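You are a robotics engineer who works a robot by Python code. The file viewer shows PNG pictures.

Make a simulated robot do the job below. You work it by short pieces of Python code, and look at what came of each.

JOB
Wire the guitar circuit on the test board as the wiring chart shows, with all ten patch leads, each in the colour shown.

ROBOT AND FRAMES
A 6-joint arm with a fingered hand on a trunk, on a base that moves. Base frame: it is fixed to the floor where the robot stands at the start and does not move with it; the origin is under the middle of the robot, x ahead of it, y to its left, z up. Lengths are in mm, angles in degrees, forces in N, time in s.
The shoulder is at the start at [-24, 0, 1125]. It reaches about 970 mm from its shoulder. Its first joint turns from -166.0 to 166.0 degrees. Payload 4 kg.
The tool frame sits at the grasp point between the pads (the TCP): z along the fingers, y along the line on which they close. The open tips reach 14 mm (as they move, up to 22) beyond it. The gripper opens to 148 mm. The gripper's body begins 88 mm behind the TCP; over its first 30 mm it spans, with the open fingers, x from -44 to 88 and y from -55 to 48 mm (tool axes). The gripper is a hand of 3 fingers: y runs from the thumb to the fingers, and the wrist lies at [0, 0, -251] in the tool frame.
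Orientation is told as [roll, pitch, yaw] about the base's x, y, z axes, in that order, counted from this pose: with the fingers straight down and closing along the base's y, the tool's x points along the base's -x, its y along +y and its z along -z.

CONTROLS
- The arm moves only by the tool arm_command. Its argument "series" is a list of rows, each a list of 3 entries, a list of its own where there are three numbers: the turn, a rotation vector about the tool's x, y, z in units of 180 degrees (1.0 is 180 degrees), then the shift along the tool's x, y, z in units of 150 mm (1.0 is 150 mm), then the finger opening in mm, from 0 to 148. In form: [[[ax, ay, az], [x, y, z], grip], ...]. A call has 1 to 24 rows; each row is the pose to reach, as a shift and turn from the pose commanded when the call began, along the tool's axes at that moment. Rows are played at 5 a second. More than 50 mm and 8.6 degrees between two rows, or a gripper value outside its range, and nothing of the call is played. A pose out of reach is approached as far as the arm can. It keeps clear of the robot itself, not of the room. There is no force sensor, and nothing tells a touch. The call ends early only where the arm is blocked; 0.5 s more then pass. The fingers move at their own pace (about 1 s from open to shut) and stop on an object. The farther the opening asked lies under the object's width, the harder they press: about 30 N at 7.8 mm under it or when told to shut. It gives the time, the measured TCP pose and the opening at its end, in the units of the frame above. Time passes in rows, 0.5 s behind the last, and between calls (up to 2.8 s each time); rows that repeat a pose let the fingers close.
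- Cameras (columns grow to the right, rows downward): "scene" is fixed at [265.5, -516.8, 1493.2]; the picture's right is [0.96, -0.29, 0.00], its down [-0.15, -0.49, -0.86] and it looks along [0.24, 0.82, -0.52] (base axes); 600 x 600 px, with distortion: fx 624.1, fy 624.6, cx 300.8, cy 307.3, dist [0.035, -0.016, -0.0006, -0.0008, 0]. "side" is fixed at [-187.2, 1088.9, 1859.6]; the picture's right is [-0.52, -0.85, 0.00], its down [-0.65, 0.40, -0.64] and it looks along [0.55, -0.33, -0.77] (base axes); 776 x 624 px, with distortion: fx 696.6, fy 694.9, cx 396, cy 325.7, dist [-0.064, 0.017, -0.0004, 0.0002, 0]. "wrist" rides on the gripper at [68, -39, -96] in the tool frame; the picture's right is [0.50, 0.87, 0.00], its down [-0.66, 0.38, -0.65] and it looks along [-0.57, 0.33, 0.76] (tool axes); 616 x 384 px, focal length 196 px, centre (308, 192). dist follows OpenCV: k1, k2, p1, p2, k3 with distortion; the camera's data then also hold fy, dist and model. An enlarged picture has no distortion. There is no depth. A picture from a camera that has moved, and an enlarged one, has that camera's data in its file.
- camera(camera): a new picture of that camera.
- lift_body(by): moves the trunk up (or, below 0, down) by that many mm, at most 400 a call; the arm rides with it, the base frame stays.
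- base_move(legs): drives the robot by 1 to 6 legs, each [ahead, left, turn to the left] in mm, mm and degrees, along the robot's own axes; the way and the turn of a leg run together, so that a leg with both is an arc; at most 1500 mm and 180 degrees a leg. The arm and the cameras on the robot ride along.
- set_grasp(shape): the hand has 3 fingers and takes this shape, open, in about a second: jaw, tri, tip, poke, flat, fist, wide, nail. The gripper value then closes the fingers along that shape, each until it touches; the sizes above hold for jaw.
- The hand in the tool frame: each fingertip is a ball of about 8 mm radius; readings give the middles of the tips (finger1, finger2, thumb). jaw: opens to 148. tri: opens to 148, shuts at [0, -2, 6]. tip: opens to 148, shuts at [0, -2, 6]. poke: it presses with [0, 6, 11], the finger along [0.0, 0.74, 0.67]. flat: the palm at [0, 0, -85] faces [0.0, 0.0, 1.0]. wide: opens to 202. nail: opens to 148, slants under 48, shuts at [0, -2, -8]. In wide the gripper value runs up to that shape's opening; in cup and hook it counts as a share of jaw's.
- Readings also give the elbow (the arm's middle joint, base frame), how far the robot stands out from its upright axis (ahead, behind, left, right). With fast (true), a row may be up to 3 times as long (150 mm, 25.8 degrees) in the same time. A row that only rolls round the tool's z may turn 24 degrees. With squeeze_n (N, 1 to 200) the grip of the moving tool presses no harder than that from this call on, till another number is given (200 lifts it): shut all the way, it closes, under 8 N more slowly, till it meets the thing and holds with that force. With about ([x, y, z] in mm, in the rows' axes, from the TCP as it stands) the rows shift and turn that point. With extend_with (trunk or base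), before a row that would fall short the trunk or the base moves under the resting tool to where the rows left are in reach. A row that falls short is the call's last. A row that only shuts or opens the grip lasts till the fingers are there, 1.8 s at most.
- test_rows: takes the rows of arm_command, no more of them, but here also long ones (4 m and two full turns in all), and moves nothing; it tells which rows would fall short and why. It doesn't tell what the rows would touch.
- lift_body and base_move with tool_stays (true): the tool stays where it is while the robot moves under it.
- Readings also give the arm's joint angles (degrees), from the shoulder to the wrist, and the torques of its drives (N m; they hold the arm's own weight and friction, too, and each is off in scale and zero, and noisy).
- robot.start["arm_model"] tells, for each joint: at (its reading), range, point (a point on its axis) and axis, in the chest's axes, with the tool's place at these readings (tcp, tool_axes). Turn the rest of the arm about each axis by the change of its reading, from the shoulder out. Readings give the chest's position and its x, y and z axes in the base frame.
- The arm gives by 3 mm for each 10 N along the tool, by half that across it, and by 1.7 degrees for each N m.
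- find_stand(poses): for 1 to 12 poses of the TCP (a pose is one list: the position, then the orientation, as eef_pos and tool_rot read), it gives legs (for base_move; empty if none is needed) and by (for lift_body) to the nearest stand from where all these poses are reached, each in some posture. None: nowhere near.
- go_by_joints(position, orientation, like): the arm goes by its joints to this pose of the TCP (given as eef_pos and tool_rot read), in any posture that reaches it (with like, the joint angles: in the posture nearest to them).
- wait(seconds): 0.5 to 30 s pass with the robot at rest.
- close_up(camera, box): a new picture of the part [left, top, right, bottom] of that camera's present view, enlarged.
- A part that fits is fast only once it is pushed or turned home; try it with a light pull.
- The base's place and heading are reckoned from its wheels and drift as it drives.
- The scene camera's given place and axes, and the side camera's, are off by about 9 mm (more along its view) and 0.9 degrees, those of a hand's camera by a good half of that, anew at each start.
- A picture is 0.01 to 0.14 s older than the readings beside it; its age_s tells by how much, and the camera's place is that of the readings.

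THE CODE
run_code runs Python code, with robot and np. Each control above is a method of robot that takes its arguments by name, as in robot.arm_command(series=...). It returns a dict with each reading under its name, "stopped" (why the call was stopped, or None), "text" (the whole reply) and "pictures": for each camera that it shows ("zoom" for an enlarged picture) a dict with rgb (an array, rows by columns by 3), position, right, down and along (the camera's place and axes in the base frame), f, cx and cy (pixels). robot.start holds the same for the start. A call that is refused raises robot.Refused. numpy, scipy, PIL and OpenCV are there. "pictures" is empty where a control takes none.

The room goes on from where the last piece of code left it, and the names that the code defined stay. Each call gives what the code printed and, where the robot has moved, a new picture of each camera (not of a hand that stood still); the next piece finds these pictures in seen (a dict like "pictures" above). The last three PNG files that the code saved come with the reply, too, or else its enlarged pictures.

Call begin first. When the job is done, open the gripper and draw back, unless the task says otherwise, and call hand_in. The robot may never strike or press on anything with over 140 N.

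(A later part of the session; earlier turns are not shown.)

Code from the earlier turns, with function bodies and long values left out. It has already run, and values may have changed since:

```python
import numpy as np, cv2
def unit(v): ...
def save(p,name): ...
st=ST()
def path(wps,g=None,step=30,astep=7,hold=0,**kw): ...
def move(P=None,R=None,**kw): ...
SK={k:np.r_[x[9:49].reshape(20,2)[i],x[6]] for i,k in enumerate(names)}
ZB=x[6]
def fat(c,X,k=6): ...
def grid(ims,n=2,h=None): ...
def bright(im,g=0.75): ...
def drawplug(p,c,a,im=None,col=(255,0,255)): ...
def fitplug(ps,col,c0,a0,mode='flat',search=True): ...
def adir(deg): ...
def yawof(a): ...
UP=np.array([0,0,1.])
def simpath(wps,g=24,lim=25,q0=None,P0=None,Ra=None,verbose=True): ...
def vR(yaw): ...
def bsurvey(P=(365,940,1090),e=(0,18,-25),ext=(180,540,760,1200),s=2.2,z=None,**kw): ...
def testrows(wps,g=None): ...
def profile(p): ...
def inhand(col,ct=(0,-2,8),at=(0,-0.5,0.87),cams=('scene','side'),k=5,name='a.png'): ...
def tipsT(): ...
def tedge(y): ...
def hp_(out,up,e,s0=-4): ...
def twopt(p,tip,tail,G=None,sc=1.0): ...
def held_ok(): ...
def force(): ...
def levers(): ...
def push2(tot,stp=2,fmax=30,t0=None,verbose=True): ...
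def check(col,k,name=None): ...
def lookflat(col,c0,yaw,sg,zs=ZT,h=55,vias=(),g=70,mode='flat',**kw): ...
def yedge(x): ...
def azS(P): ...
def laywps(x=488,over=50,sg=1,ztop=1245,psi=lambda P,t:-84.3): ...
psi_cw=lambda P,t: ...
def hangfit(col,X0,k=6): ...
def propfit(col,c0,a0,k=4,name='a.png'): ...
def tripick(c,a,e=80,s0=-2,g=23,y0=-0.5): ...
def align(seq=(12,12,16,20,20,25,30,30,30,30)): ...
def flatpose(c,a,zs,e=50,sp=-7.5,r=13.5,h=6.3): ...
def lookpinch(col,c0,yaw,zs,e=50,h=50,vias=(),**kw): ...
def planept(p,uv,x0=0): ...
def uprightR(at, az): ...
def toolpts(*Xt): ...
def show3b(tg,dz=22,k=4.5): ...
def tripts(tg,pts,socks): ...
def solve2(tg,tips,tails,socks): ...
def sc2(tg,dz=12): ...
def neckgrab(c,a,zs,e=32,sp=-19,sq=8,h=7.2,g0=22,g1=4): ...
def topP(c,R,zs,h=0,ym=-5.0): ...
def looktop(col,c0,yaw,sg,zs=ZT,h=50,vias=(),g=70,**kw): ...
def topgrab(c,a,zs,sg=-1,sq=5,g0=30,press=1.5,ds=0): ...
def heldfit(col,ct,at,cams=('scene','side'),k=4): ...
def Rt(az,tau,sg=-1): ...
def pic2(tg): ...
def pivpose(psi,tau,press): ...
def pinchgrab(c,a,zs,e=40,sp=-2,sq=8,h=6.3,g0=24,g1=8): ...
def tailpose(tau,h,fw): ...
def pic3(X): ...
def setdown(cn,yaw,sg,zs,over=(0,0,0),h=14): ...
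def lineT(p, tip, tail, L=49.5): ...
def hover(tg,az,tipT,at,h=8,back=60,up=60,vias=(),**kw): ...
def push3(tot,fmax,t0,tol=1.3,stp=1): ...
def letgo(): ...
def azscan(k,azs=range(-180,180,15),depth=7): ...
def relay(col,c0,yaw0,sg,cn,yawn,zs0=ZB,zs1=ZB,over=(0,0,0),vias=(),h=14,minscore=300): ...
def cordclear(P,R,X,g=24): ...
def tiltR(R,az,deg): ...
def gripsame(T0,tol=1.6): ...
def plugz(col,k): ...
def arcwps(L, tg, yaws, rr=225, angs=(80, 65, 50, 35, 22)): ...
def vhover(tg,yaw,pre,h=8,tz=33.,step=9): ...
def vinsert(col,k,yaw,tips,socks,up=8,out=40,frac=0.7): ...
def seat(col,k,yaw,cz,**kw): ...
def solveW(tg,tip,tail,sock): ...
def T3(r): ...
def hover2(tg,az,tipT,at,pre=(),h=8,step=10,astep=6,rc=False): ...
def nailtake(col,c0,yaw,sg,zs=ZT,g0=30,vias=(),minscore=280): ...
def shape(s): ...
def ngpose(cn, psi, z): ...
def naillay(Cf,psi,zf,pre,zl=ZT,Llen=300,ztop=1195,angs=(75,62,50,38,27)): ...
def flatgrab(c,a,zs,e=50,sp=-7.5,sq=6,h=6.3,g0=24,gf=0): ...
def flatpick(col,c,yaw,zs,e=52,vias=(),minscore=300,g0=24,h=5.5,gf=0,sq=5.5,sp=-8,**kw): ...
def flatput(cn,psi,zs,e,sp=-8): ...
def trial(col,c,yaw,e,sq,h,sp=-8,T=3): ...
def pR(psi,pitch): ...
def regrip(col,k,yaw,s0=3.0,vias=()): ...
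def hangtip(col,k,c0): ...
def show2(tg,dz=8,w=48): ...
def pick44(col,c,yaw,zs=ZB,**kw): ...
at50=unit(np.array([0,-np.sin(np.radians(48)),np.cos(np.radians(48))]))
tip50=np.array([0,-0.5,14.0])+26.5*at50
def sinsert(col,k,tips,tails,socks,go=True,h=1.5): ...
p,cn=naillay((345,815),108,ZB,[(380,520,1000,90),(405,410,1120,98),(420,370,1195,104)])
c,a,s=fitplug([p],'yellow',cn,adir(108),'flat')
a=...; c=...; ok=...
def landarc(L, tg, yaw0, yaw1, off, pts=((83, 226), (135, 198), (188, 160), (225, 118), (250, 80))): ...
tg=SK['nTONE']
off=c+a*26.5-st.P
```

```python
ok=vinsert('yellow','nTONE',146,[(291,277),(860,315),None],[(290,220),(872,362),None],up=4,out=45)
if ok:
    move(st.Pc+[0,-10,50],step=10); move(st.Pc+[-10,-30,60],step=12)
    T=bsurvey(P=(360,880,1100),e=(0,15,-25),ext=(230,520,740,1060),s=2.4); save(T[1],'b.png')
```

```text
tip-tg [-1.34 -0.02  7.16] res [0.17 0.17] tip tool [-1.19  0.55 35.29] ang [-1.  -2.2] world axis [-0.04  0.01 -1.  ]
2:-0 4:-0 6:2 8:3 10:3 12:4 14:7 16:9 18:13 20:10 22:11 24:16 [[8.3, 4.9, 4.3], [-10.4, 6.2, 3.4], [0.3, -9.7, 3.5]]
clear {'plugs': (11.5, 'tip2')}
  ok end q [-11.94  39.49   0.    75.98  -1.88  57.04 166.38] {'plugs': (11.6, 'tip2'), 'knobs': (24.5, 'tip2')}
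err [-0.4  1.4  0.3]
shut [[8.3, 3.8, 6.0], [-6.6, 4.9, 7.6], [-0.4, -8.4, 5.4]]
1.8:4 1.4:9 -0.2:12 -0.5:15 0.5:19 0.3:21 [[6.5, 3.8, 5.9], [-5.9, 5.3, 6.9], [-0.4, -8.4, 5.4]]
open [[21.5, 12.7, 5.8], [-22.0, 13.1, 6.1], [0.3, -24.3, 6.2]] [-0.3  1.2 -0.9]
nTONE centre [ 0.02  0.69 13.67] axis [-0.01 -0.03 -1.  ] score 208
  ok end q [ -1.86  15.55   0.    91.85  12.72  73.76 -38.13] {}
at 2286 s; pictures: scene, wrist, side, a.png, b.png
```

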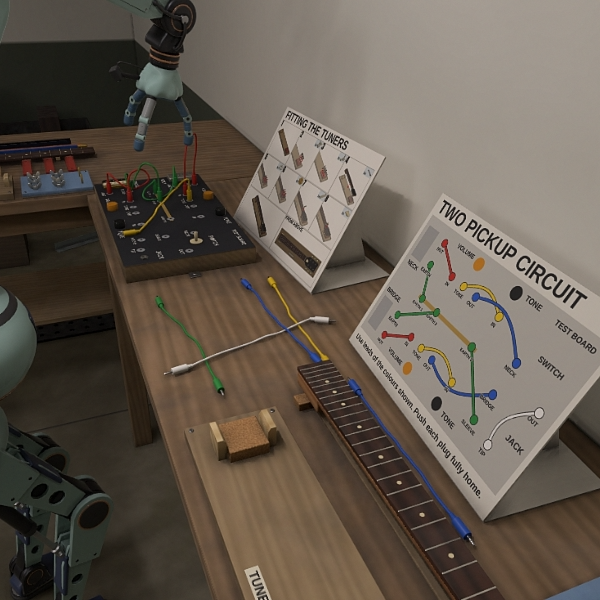

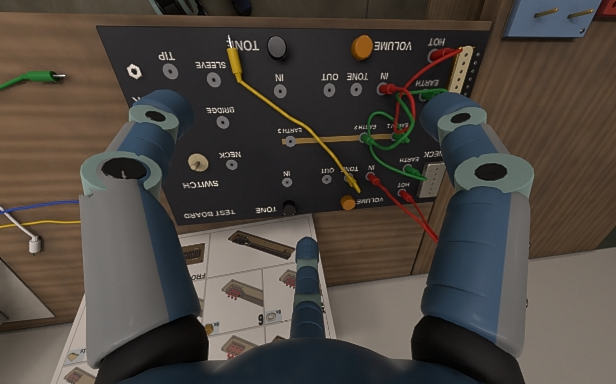

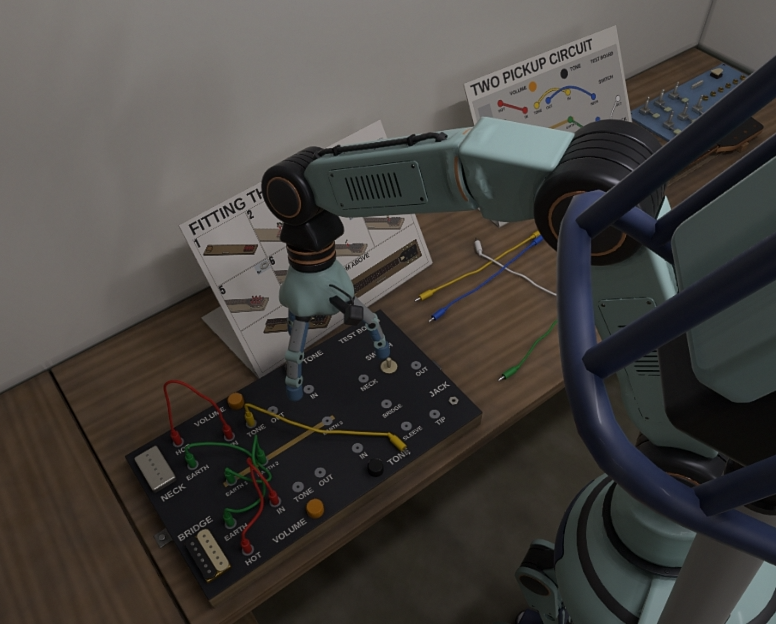

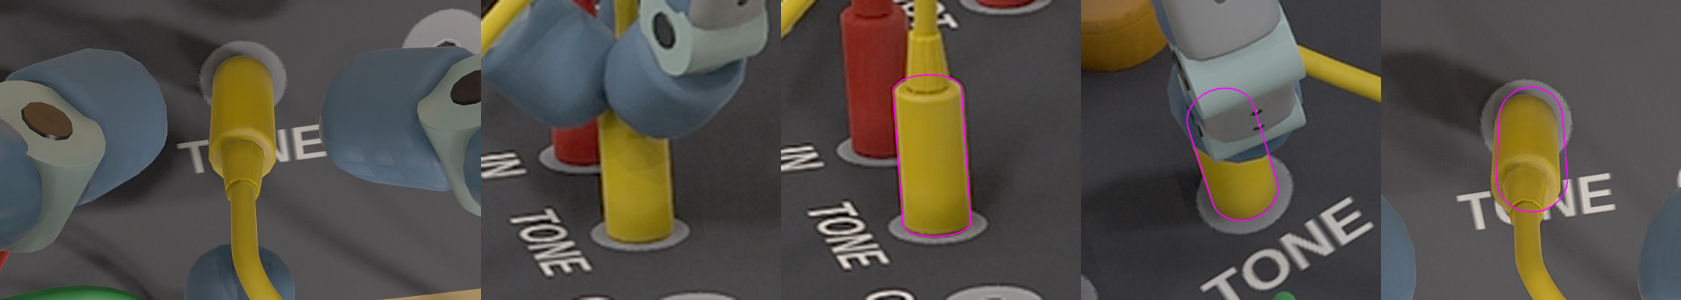

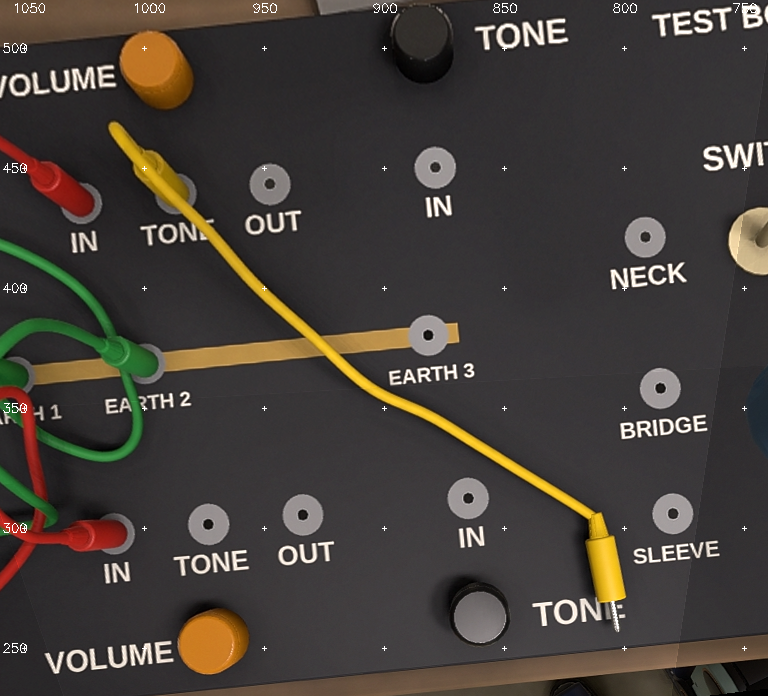

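```python
azscan('sBRIDGE',range(-100,-40,10),5)
ok=pick44('yellow',(283,808),-168); print(ok)
tg=SK['sBRIDGE']
if ok: hover2(tg,-75,tip50,at50,[(np.array([315,805,945.]),pR(-125,5)),(np.array([350,795,958.]),pR(-90,40))],h=9)
```

```text
-100 [[30, 136, 91, 55, -166], [30, 136, -89, -55, 14]] {'board': (8.4, 'f2')}
-90 [[31, 129, 79, 57, -161], [31, 129, -101, -57, 19]] {'board': (8.4, 'f2')}
-80 [[30, 122, 68, 61, -158], [30, 122, -112, -61, 22]] {'board': (8.4, 'f2')}
-70 [[29, 116, 59, 66, -156], [29, 116, -121, -66, 24]] {'board': (8.4, 'f2')}
-60 [[27, 109, 51, 70, -155], [27, 109, -129, -70, 25]] {'board': (8.4, 'f2'), 'switch': (14.9, 'f2')}
-50 [[25, 102, 44, 75, -155], [25, 102, -136, -75, 25]] {'switch': (5.8, 'f2'), 'board': (8.4, 'f2')}
pre {'board': (-0.1, 'f0'), 'knobs': (19.6, 'tip0')} [array([ 1., 42.,  0., 93., 12., 83., 10.])]
  ok end q [ 1.89 38.76  0.   87.83 11.37 90.69 10.97] {}
plug [285.05 807.86 907.11] yaw -168.3 score 325 {'board': (-0.0, 'f0'), 'knobs': (21.4, 'tip0')} q [ 1.9 38.8  0.  87.9 11.4 90.7 10.8]
recal [ 0.32  0.55 -0.85] [0.21 0.58 0.86] [0.19 0.07 0.08] [0.01 0.04 0.04]
again [286.28 808.69 907.11] -168.33059833669586
bias [-0.3 -0.3 -0.3] tips z [ 8.7  8.  27.9]
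shut [[10.7, 5.0, 4.4], [-11.6, 5.1, 3.5], [-0.4, -11.6, 4.4]] tips z [ 8.4  8.9 20.2]
lifted [[10.7, 5.0, 4.4], [-11.7, 5.9, 3.8], [-0.4, -11.6, 4.4]]
True
  ok end q [  28.6    28.17    0.    119.67   60.73   60.98 -152.57] {'board': (24.1, 'f1')}
[[10.6, 3.6, 4.7], [-12.2, 4.5, 3.7], [0.4, -11.3, 3.7]] [ 0.1  0.6 -0.8] [  28.6   27.9    0.   119.8   60.7   60.8 -152.6]
at 2319 s; pictures: scene, wrist, side, b.png, a.png
```

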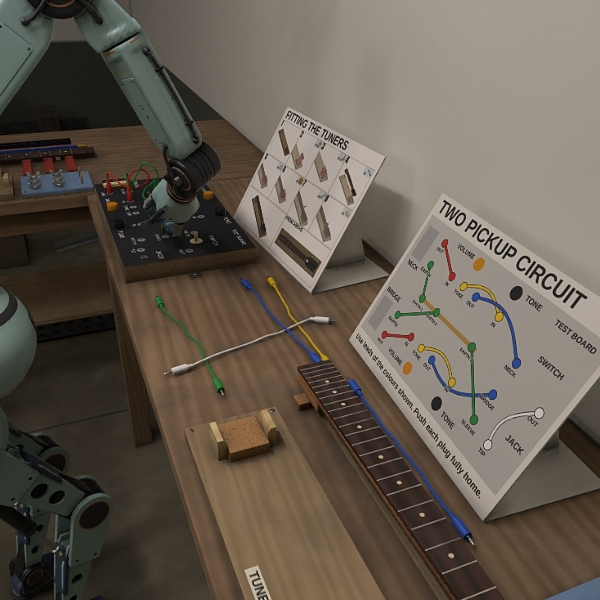

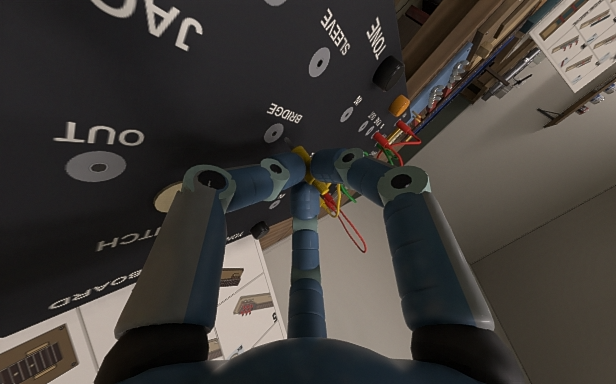

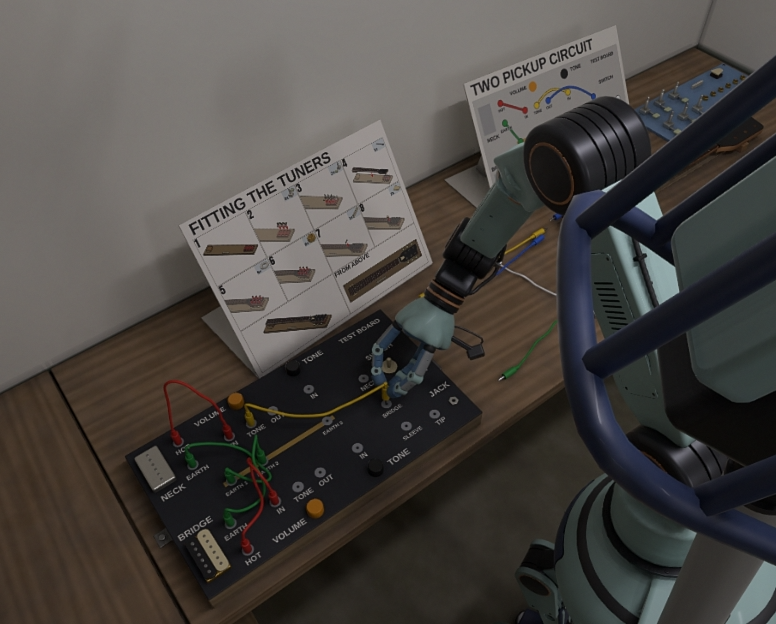

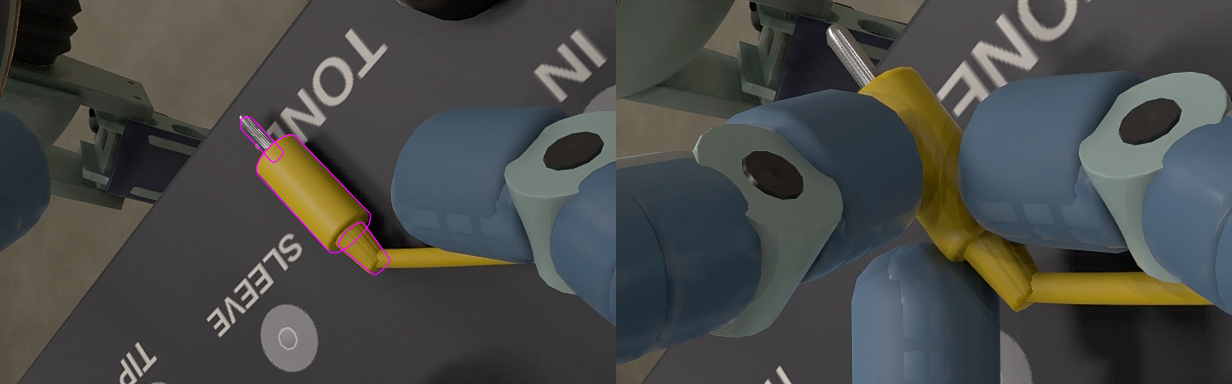

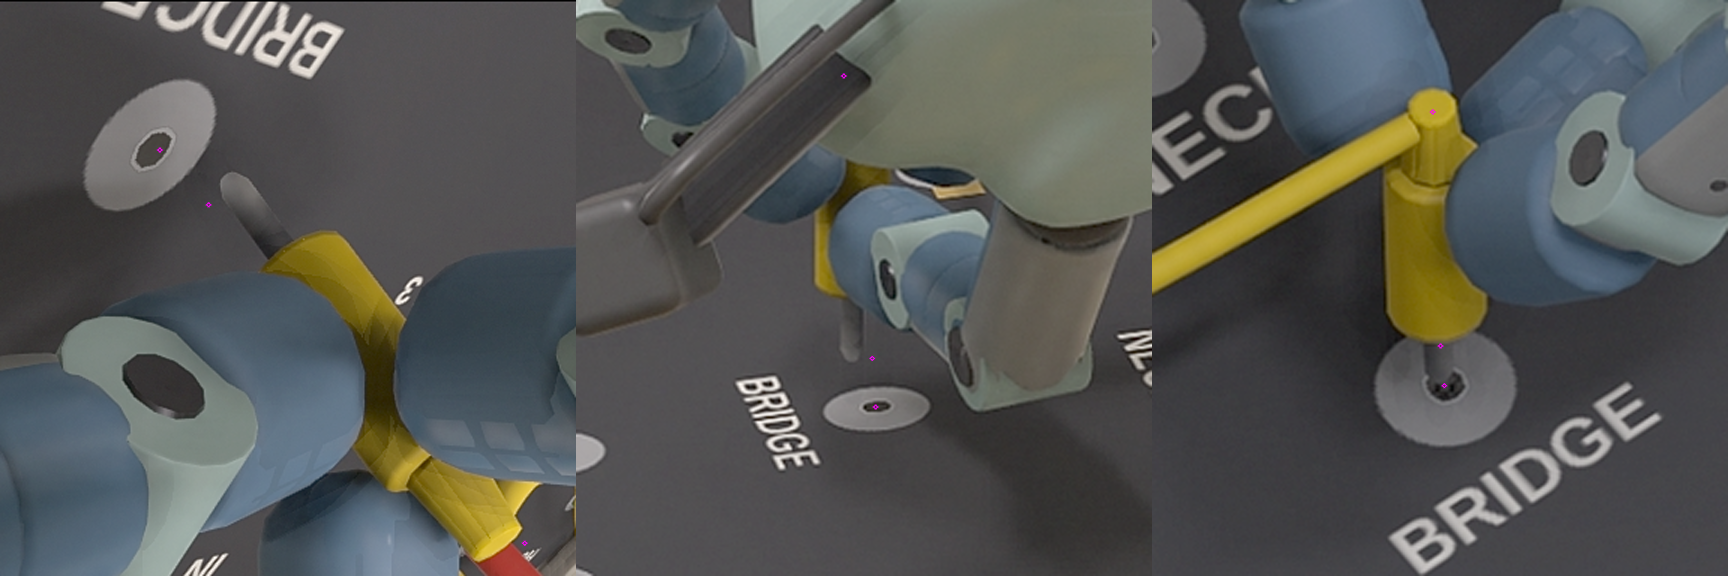

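```python
c=sinsert('yellow','sBRIDGE',[(229,177),(851,360),(1439,379)],[(498,539),None,(1432,106)],[(153,149),(876,407),(1445,385)]); print(c)
if c is not None:
    regrip('yellow','sBRIDGE',-22)
    tg=SK['ntIN']
    pre=[(np.array([385,790,980.]),vR(-18)),(np.array([450,785,985.]),vR(0)),(np.array([505,800,975.]),vR(10)),(np.array([498,845,968.]),vR(0))]
    vhover(tg,-12,pre,tz=35.)
```

```text
tip-tg [-3.21  2.65  7.65] [0.11 0.11 0.03] tail-tg [ 1.27 -0.29 56.74] [0.24 0.24] len 49.4 axis [-0.09  0.06 -0.99] tool [  2.69 -18.71  34.75] [ 0.08 -0.68  0.73]
-1 z 941.2 F 0.0 dtips 0.0 | -2 z 940.1 F 0.4 dtips 0.0 | -3 z 937.9 F 0.3 dtips 0.0 | -4 z 938.3 F 0.4 dtips 0.0 | 
-1 z 936.3 F 0.5 dtips 0.9 | -2 z 936.5 F 1.5 dtips 1.6 | -3 z 935.8 F 3.5 dtips 1.7 | 
depth 7.0 [[11.6, 5.2, 3.8], [-12.6, 5.1, 5.4], [0.4, -11.3, 3.7]]
open [[20.3, 11.3, 6.5], [-19.5, 12.1, 7.0], [0.4, -23.0, 6.3]] [-0.18  0.31  0.47]
sBRIDGE centre [-0.8  1.6 23.5] axis [ 0.04 -0.08 -1.  ] score 359
[357.2  785.36 924.62]
sBRIDGE centre [-0.8  1.6 23.5] axis [ 0.04 -0.08 -1.  ] score 359
  ok end q [  1.67  11.38   0.   116.87   0.32  44.09 -40.37] {}
recal [-0.14 -0.04  0.63] [0.7  0.61 0.33] [-0.  -0.  -0.1] [0. 0. 0.]
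again [-1.2  1.9 23.9] [ 0.03 -0.07 -1.  ] 229
shut [[10.2, 6.7, 5.2], [-10.3, 6.3, 5.3], [-0.2, -10.7, 4.6]]
out [[10.2, 6.7, 5.2], [-10.3, 6.3, 5.3], [-0.2, -10.7, 4.6]]
aligned [[9.9, 5.3, 4.7], [-8.7, 6.9, 5.4], [-0.1, -10.5, 5.6]] 9.1
  ok end q [ -2.39  30.51   0.    90.95  -0.41  50.87 -45.85] {}
[[9.9, 5.3, 4.7], [-9.2, 4.7, 4.9], [-0.1, -10.5, 5.6]]
recal [-0.33 -0.36 -0.24] [0.37 0.79 0.33] [-0.04 -0.2   0.1 ] [0. 0. 0.]
at 2364 s; pictures: scene, wrist, side, b.png, a.png
```

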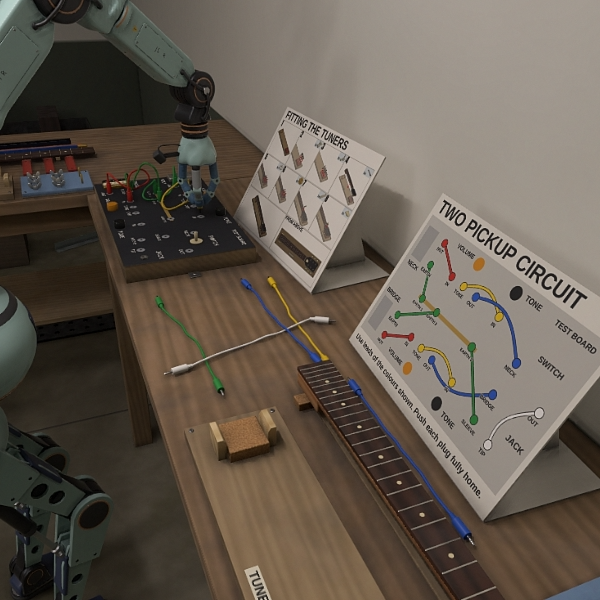

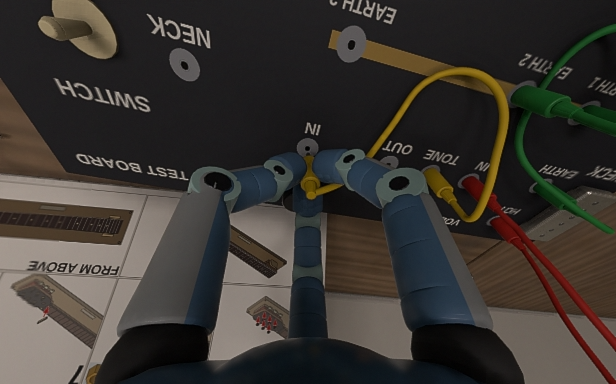

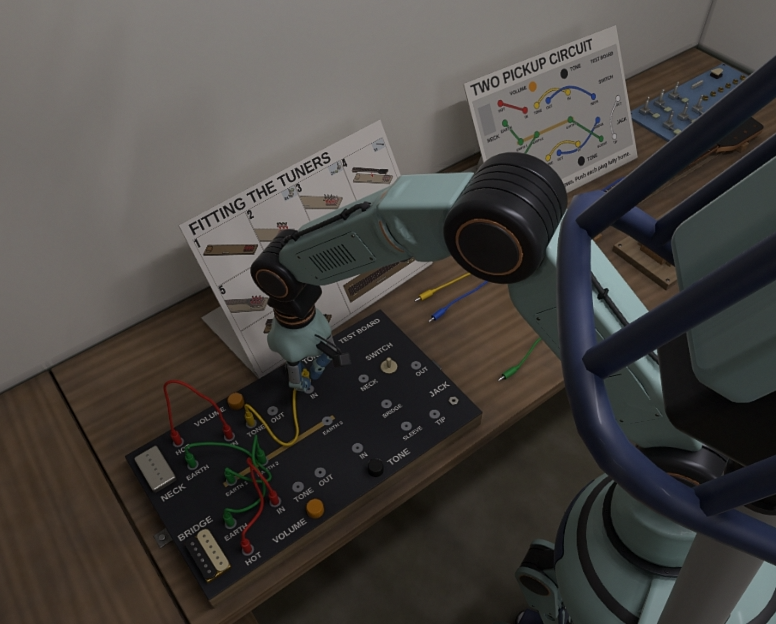

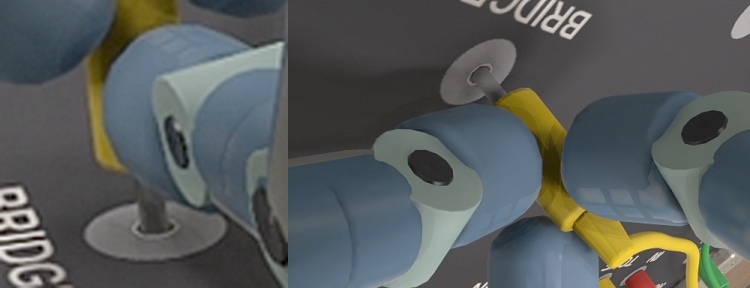

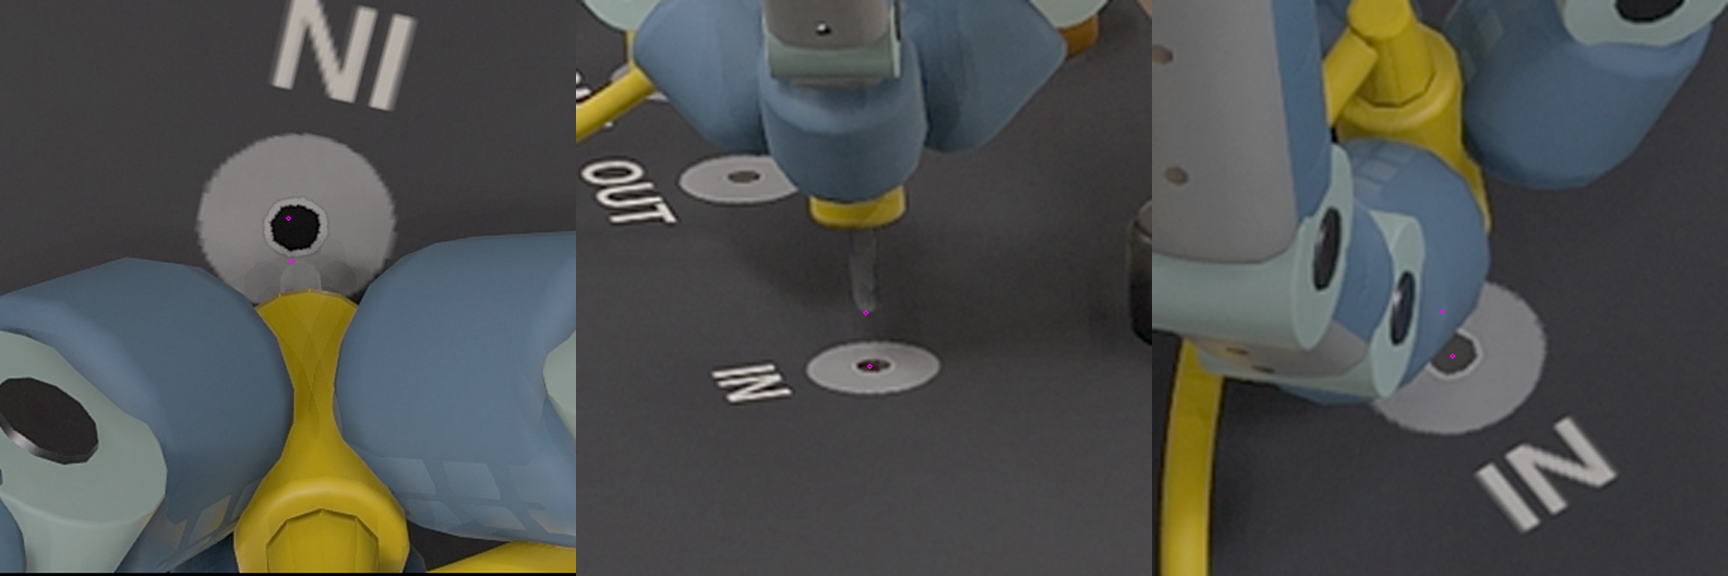

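```python
ok=vinsert('yellow','ntIN',-12,[(301,268),(866,311),None],[(296,227),(873,366),None],up=4,out=45)
if ok:
    move(st.Pc+[0,-5,50],step=10); move(st.Pc+[-20,-10,60],step=12)
    T=bsurvey(P=(370,900,1100),e=(0,15,-25),ext=(230,520,740,1060),s=2.4); save(T[1],'b.png')
```

```text
tip-tg [-0.43  0.3   7.72] res [0. 0.] tip tool [ 0.38  0.01 34.78] ang [-0.   0.7] world axis [-0.01  0.   -1.  ]
2:-0 4:1 6:2 8:4 10:5 12:4 14:7 16:9 18:12 20:14 22:11 24:13 26:18 [[9.9, 5.3, 4.7], [-8.6, 5.0, 4.6], [-0.4, -8.2, 3.6]]
clear {'knobs': (14.0, 'tip1')}
  ok end q [ -2.47  31.55   0.    91.09  -0.43  49.7  -45.75] {'knobs': (15.2, 'tip1')}
err [ 0.9  0.7 -0.4]
shut [[7.2, 3.8, 6.3], [-8.5, 4.3, 5.9], [0.0, -7.6, 6.1]]
0.8:4 0.4:5 1.1:11 0.8:14 -0.3:17 -0.6:19 [[6.0, 3.9, 5.6], [-8.9, 5.1, 4.6], [0.0, -7.6, 6.1]]
open [[22.0, 13.0, 5.9], [-21.9, 11.8, 6.0], [-0.5, -24.9, 5.7]] [-0.4 -0.9  0.1]
ntIN centre [ 0.45  1.44 12.84] axis [-0.   -0.03 -1.  ] score 267
  ok end q [ -3.17  18.39   0.    87.12  12.63  75.31 -36.43] {}
at 2398 s; pictures: scene, wrist, side, a.png, b.png
```

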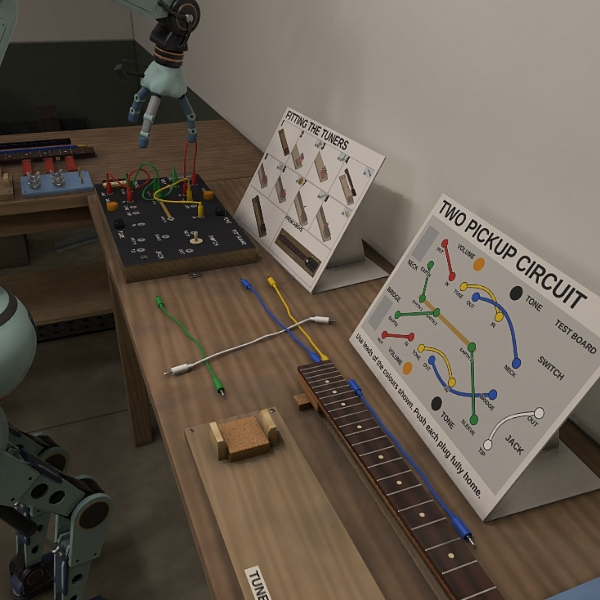

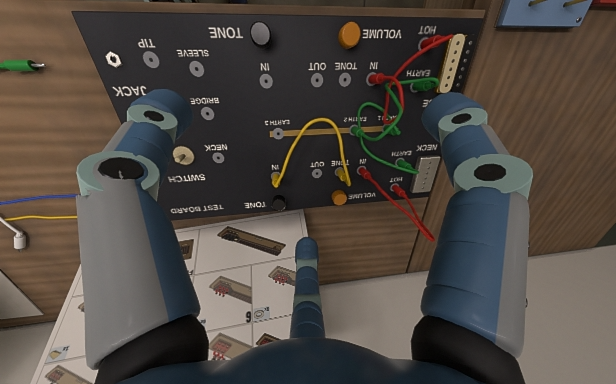

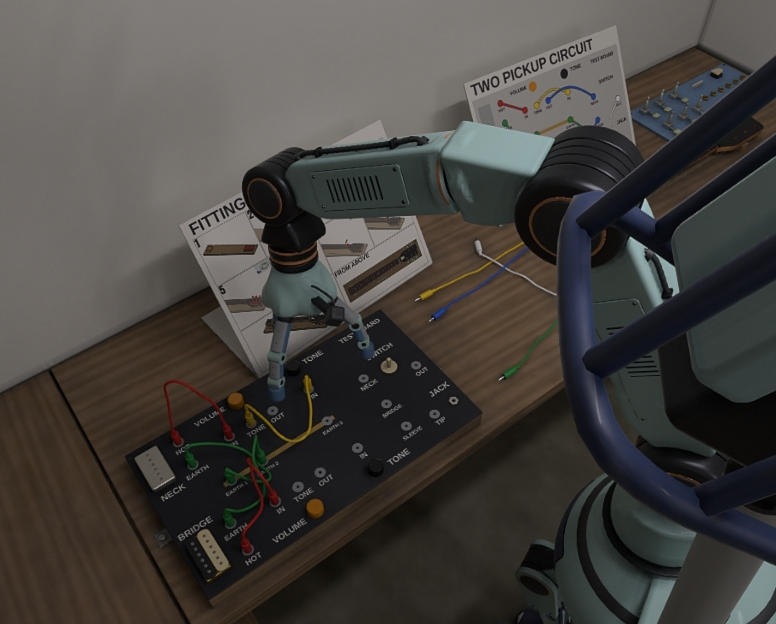

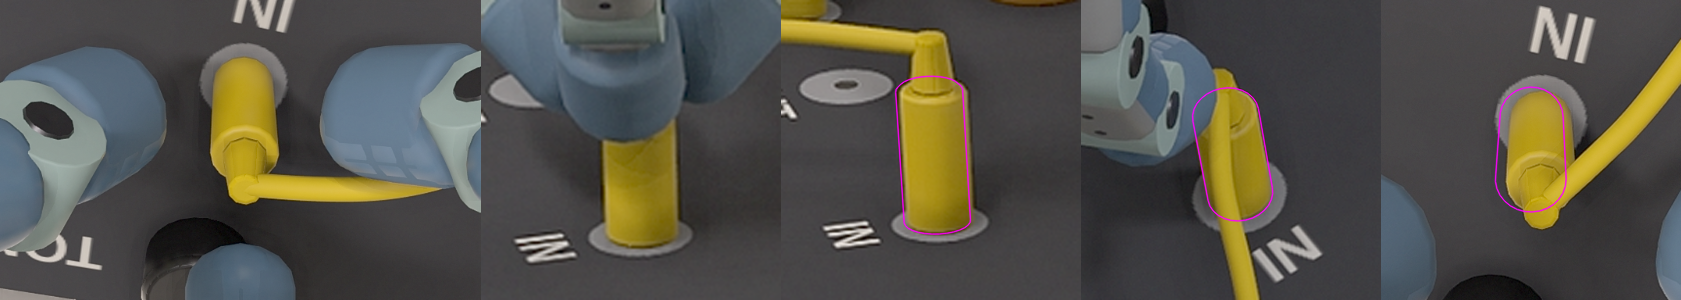

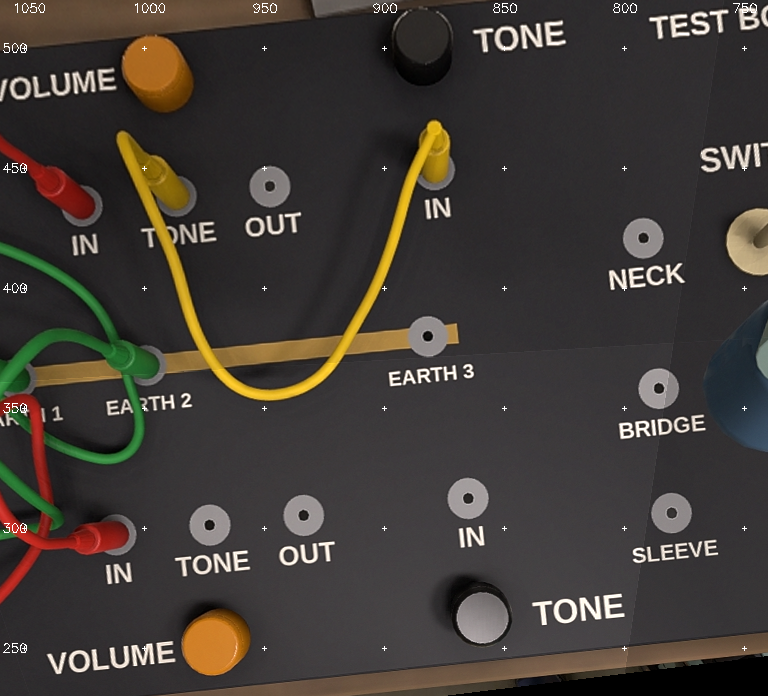

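```python
c,a=nailtake('yellow',(551,582),91,1,vias=[[440,700,1090]])
assert st.r['finger_gap']>10
p,cn=naillay((345,815),108,ZB,[(555,520,990,91),(560,420,1100,92),(555,350,1195,95)],ztop=1210)
c,a,s=fitplug([p],'yellow',cn,adir(108),'flat'); print('laid',c,yawof(a),s); save(drawplug(p,c,a),'a.png')
```

```text
ok end q [30.43 37.87  0.   86.29  5.11 49.32 -5.02] {}
plug [551.04 580.59 867.  ] yaw 93.2 score 333 {'table': (3.2, 'f0'), 'tchart': (14.5, 'f0')} q [30.5 37.9  0.  86.4  5.  49.4 -5. ]
recal [0.66 0.29 0.6 ] [0.36 0.58 0.38] [-0.1   0.15 -0.1 ] [0.   0.05 0.  ]
down [-1.55 -1.14 -0.35] [6.55 6.91 6.24]
shut 16.3 [[13.0, 7.6, -8.9], [-12.8, 7.9, -9.1], [-0.5, -15.8, -9.0]] [-1.65 -1.14 -0.55]
lifted [[13.3, 7.3, -8.5], [-12.5, 6.8, -9.2], [0.2, -16.1, -8.1]] 15.5
  ok end q [ -2.52  19.76   0.   117.6   -0.58  34.98  14.49] {}
[[12.9, 7.0, -8.7], [-9.2, 5.2, -9.4], [0.4, -15.1, -8.2]]
[[11.8, 6.4, -9.2], [-9.2, 5.2, -9.4], [0.3, -13.4, -8.6]]
laid [356.92 817.75 907.11] 116.63814614539862 307.673860233613
at 2442 s; pictures: scene, wrist, side, b.png, a.png
```

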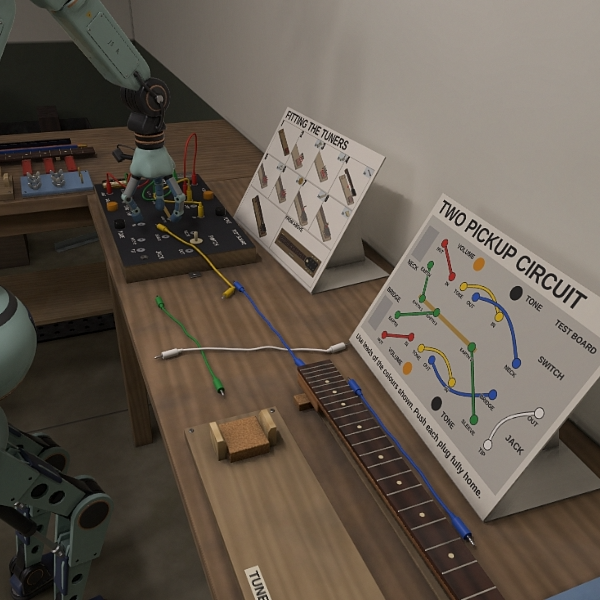

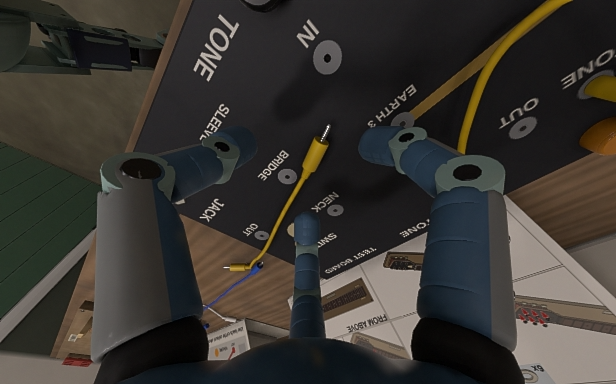

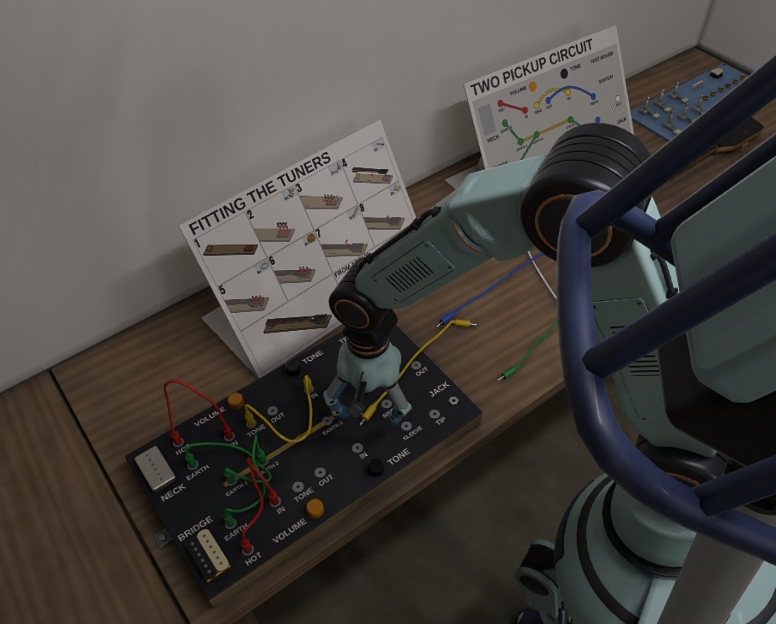

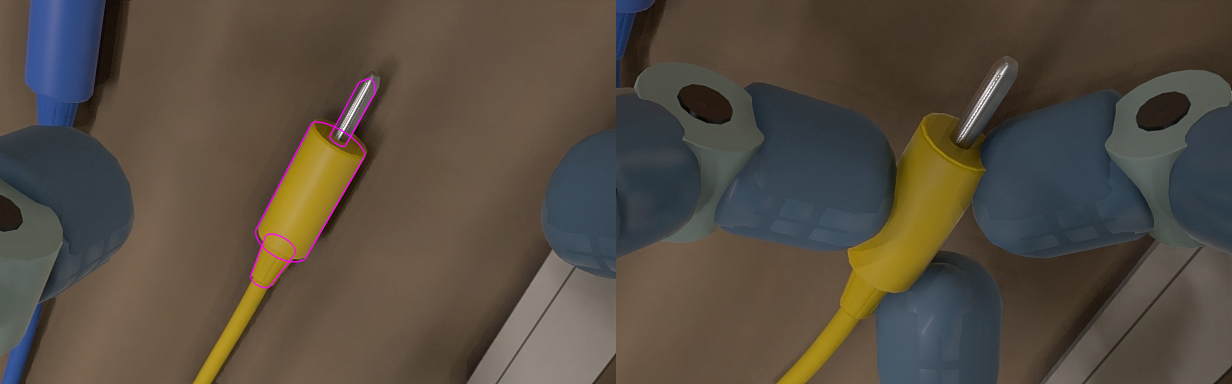

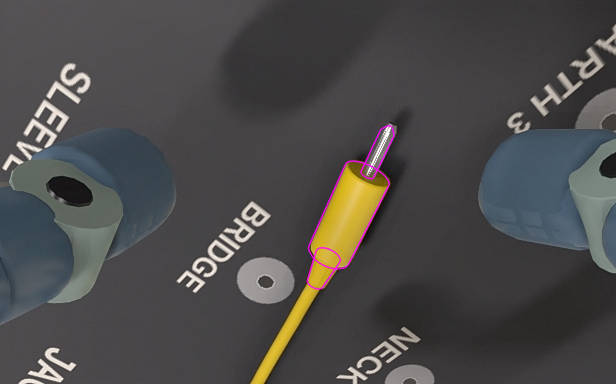

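```python
shape('tri')
ok=pick44('yellow',c[:2],yawof(a),minscore=250); print(ok)
tg=SK['sBRIDGE']
if ok: hover2(tg,110,tip50,at50,[(np.array([350,810,965.]),pR(112,40)),(np.array([355,792,965.]),pR(110,80))],h=9)
```

```text
pre {'board': (-0.0, 'f0'), 'switch': (23.6, 'f0')} [array([  22.,   34.,    0.,  112., -125.,  -61., -152.]), array([ 22.,  34.,   0., 112.,  55.,  61.,  28.])]
  ok end q [ 24.33  28.5    0.   110.54  50.51  66.48  33.35] {}
plug [356.38 816.94 907.11] yaw 117.4 score 384 {'board': (-0.0, 'f0'), 'switch': (23.7, 'f0')} q [ 24.5  28.5   0.  111.   50.8  66.4  32.8]
recal [-1.24  0.61 -1.03] [0.36 0.47 0.64] [ 0.3   0.07 -0.04] [0.02 0.04 0.  ]
again [356.73 817.02 907.11] 117.13021158390998
bias [ 0.6 -1.5 -0.1] tips z [ 8.7  7.8 28.3]
shut [[11.4, 5.6, 4.8], [-12.6, 5.8, 3.5], [0.2, -12.6, 4.2]] tips z [ 6.8  7.6 20.2]
lifted [[12.2, 5.9, 4.4], [-12.6, 5.8, 3.5], [0.2, -12.6, 4.2]]
True
  ok end q [-21.54  33.47   0.   106.38 -45.11  70.94 151.82] {}
[[10.5, 4.0, 3.8], [-12.6, 5.8, 3.5], [0.3, -11.1, 3.7]] [ 0.1 -0.9  0.7] [-21.4  33.3   0.  106.8 -45.3  70.9 151.9]
at 2474 s; pictures: scene, wrist, side, b.png, a.png
```

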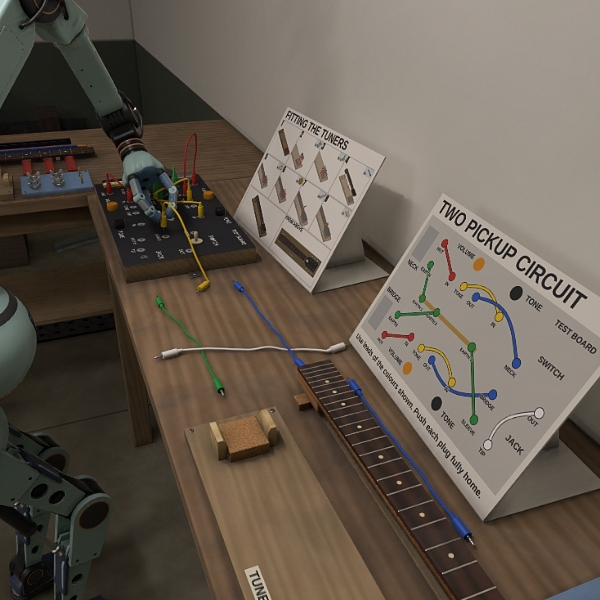

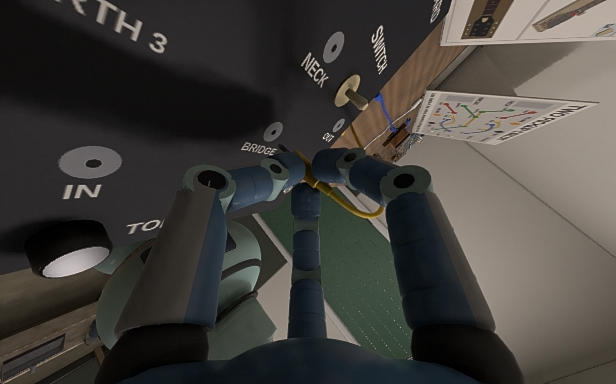

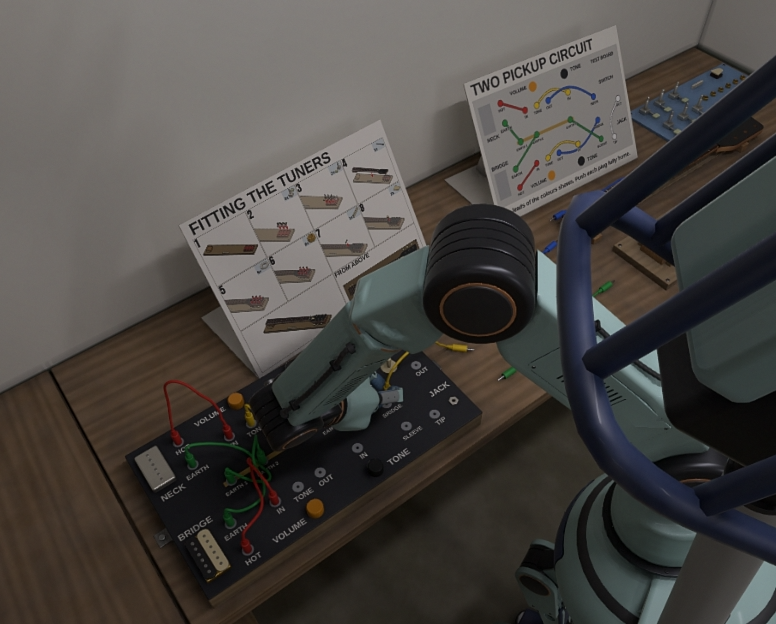

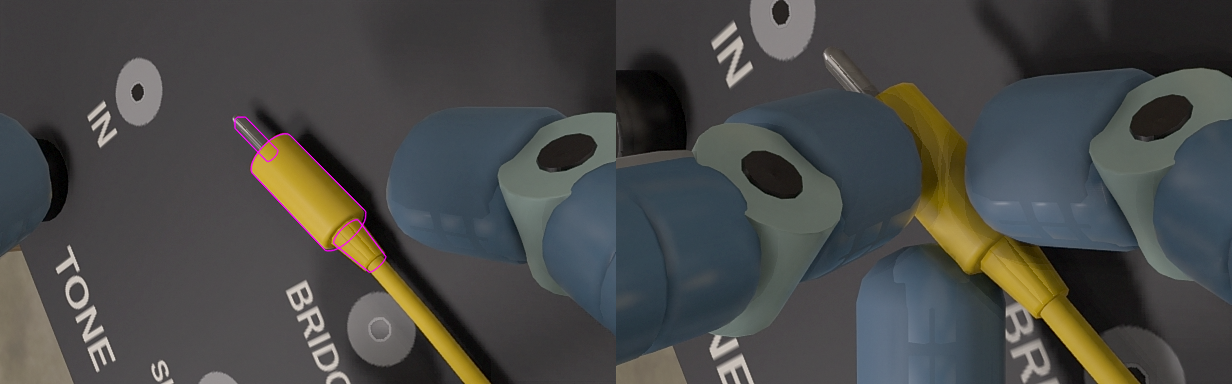

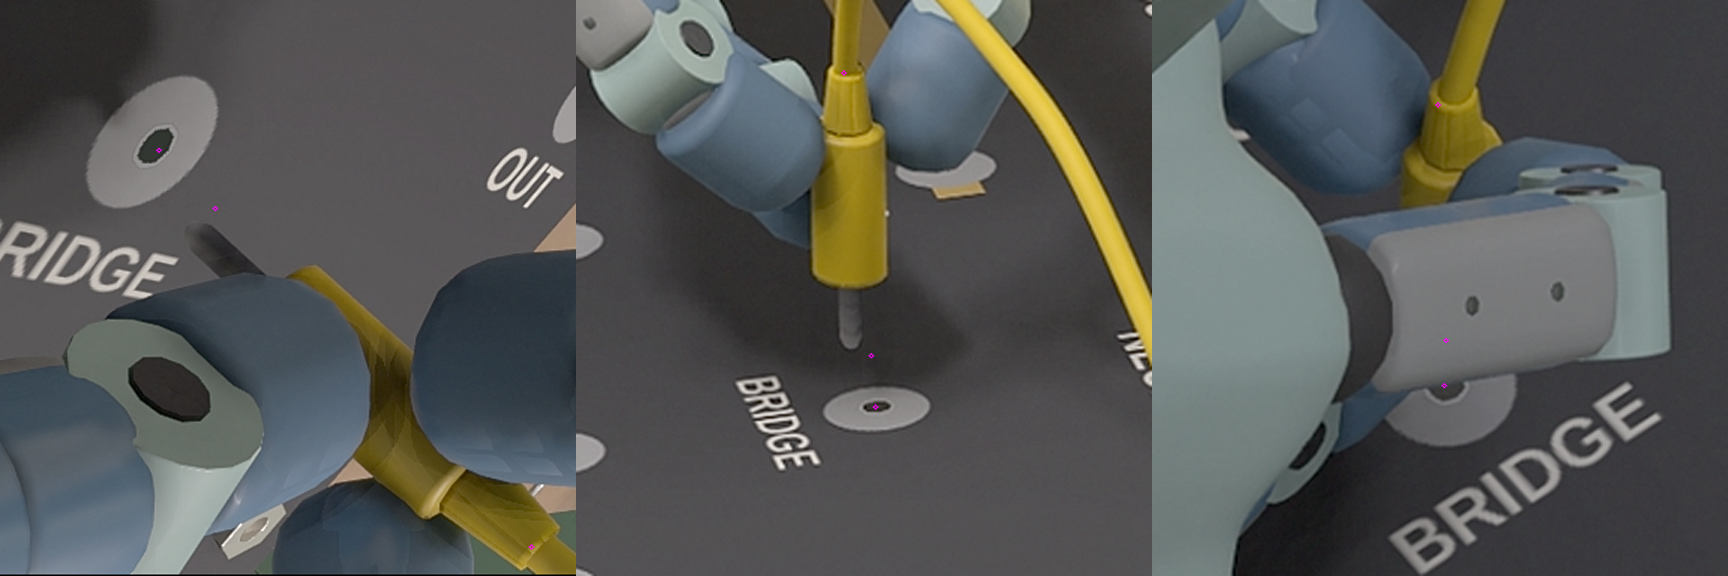

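```python
c=sinsert('yellow','sBRIDGE',[(191,229),(851,348),None],[(540,546),(846,73),(1455,95)],[(154,145),(876,407),(1445,384)]); print(c)
if c is not None:
    regrip('yellow','sBRIDGE',205)
    wps=[(np.array([375,745,1040.]),vR(205)),(np.array([400,690,1150.]),vR(205)),(np.array([375,720,1185.]),vR(210)),(np.array([335,770,1185.]),vR(212))]
    ok,q,w,qs=simpath(wps,10); assert ok
    path(wps,step=10,astep=4,hold=8); print(st.r['fingertips'])
    c,a,_=hangfit('yellow',np.array([362,725,977.])); off=c+a*26.5-st.P; print(off)
    assert abs(off[2]+233)<15
    tg=SK['bTONE']; vhover(tg,222,landarc((358,718),tg,212,222,off),tz=35.)
```

```text
tip-tg [-3.04  0.98 10.46] [0. 0.] tail-tg [ 0.06 -2.48 59.6 ] [0.27 0.13 0.39] len 49.4 axis [-0.06  0.07 -1.  ] tool [ -2.41 -21.03  29.2 ] [-0.03 -0.8   0.6 ]
-1 z 935.3 F -0.9 dtips 0.0 | -2 z 935.4 F -0.1 dtips 0.0 | -3 z 933.0 F -1.0 dtips 0.0 | -4 z 934.2 F 0.1 dtips 0.0 | 
-1 z 933.5 F -0.0 dtips 0.0 | -2 z 931.9 F 0.3 dtips 0.0 | -3 z 930.1 F 1.3 dtips 1.5 | -4 z 930.4 F 1.3 dtips 1.5 | -5 z 927.9 F -0.2 dtips 1.8 | -6 z 927.7 F 0.1 dtips 2.5 | 
depth 10.0 [[9.8, 5.6, 4.1], [-10.1, 5.1, 4.4], [-0.3, -10.0, 4.0]]
open [[19.3, 11.1, 5.9], [-20.7, 11.3, 6.9], [0.0, -22.3, 5.7]] [ 0.22 -2.03  0.65]
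sBRIDGE centre [ 1.8 -2.9 23.5] axis [-0.06 -0.   -1.  ] score 249
[359.81 780.9  924.6 ]
sBRIDGE centre [ 1.8 -2.9 23.4] axis [-0.06 -0.02 -1.  ] score 249
  ok end q [  2.42  11.43   0.   116.61   0.47  44.3   91.78] {}
recal [ 0.24 -1.14  0.5 ] [0.25 0.53 0.42] [-0.28 -0.35  0.1 ] [0. 0. 0.]
again [ 1.8 -3.9 23.6] [-0.05  0.13 -0.99] 307
shut [[11.1, 6.6, 3.6], [-9.8, 4.9, 4.4], [-0.6, -11.1, 4.9]]
out [[11.1, 6.6, 3.6], [-9.8, 4.9, 4.4], [-0.6, -11.1, 4.9]]
aligned [[9.1, 5.8, 4.3], [-8.2, 5.2, 4.2], [-0.5, -9.4, 3.3]] 13.4
  ok end q [  2.42  -4.86   0.   103.49   0.34  73.7   85.03] {}
[[10.2, 5.8, 3.4], [-8.2, 5.2, 4.2], [-0.5, -9.4, 3.3]]
hang [ 347.69  722.64 1025.96] [ 0.47 -0.34 -0.82] res [10.61 10.61] score 171
[  25.47  -55.54 -179.88]
Traceback (most recent call last):
  File "code245", line 9, in <module>
    assert abs(off[2]+233)<15
           ^^^^^^^^^^^^^^^^^^
AssertionError
at 2519 s; pictures: scene, wrist, side, b.png, a.png
```

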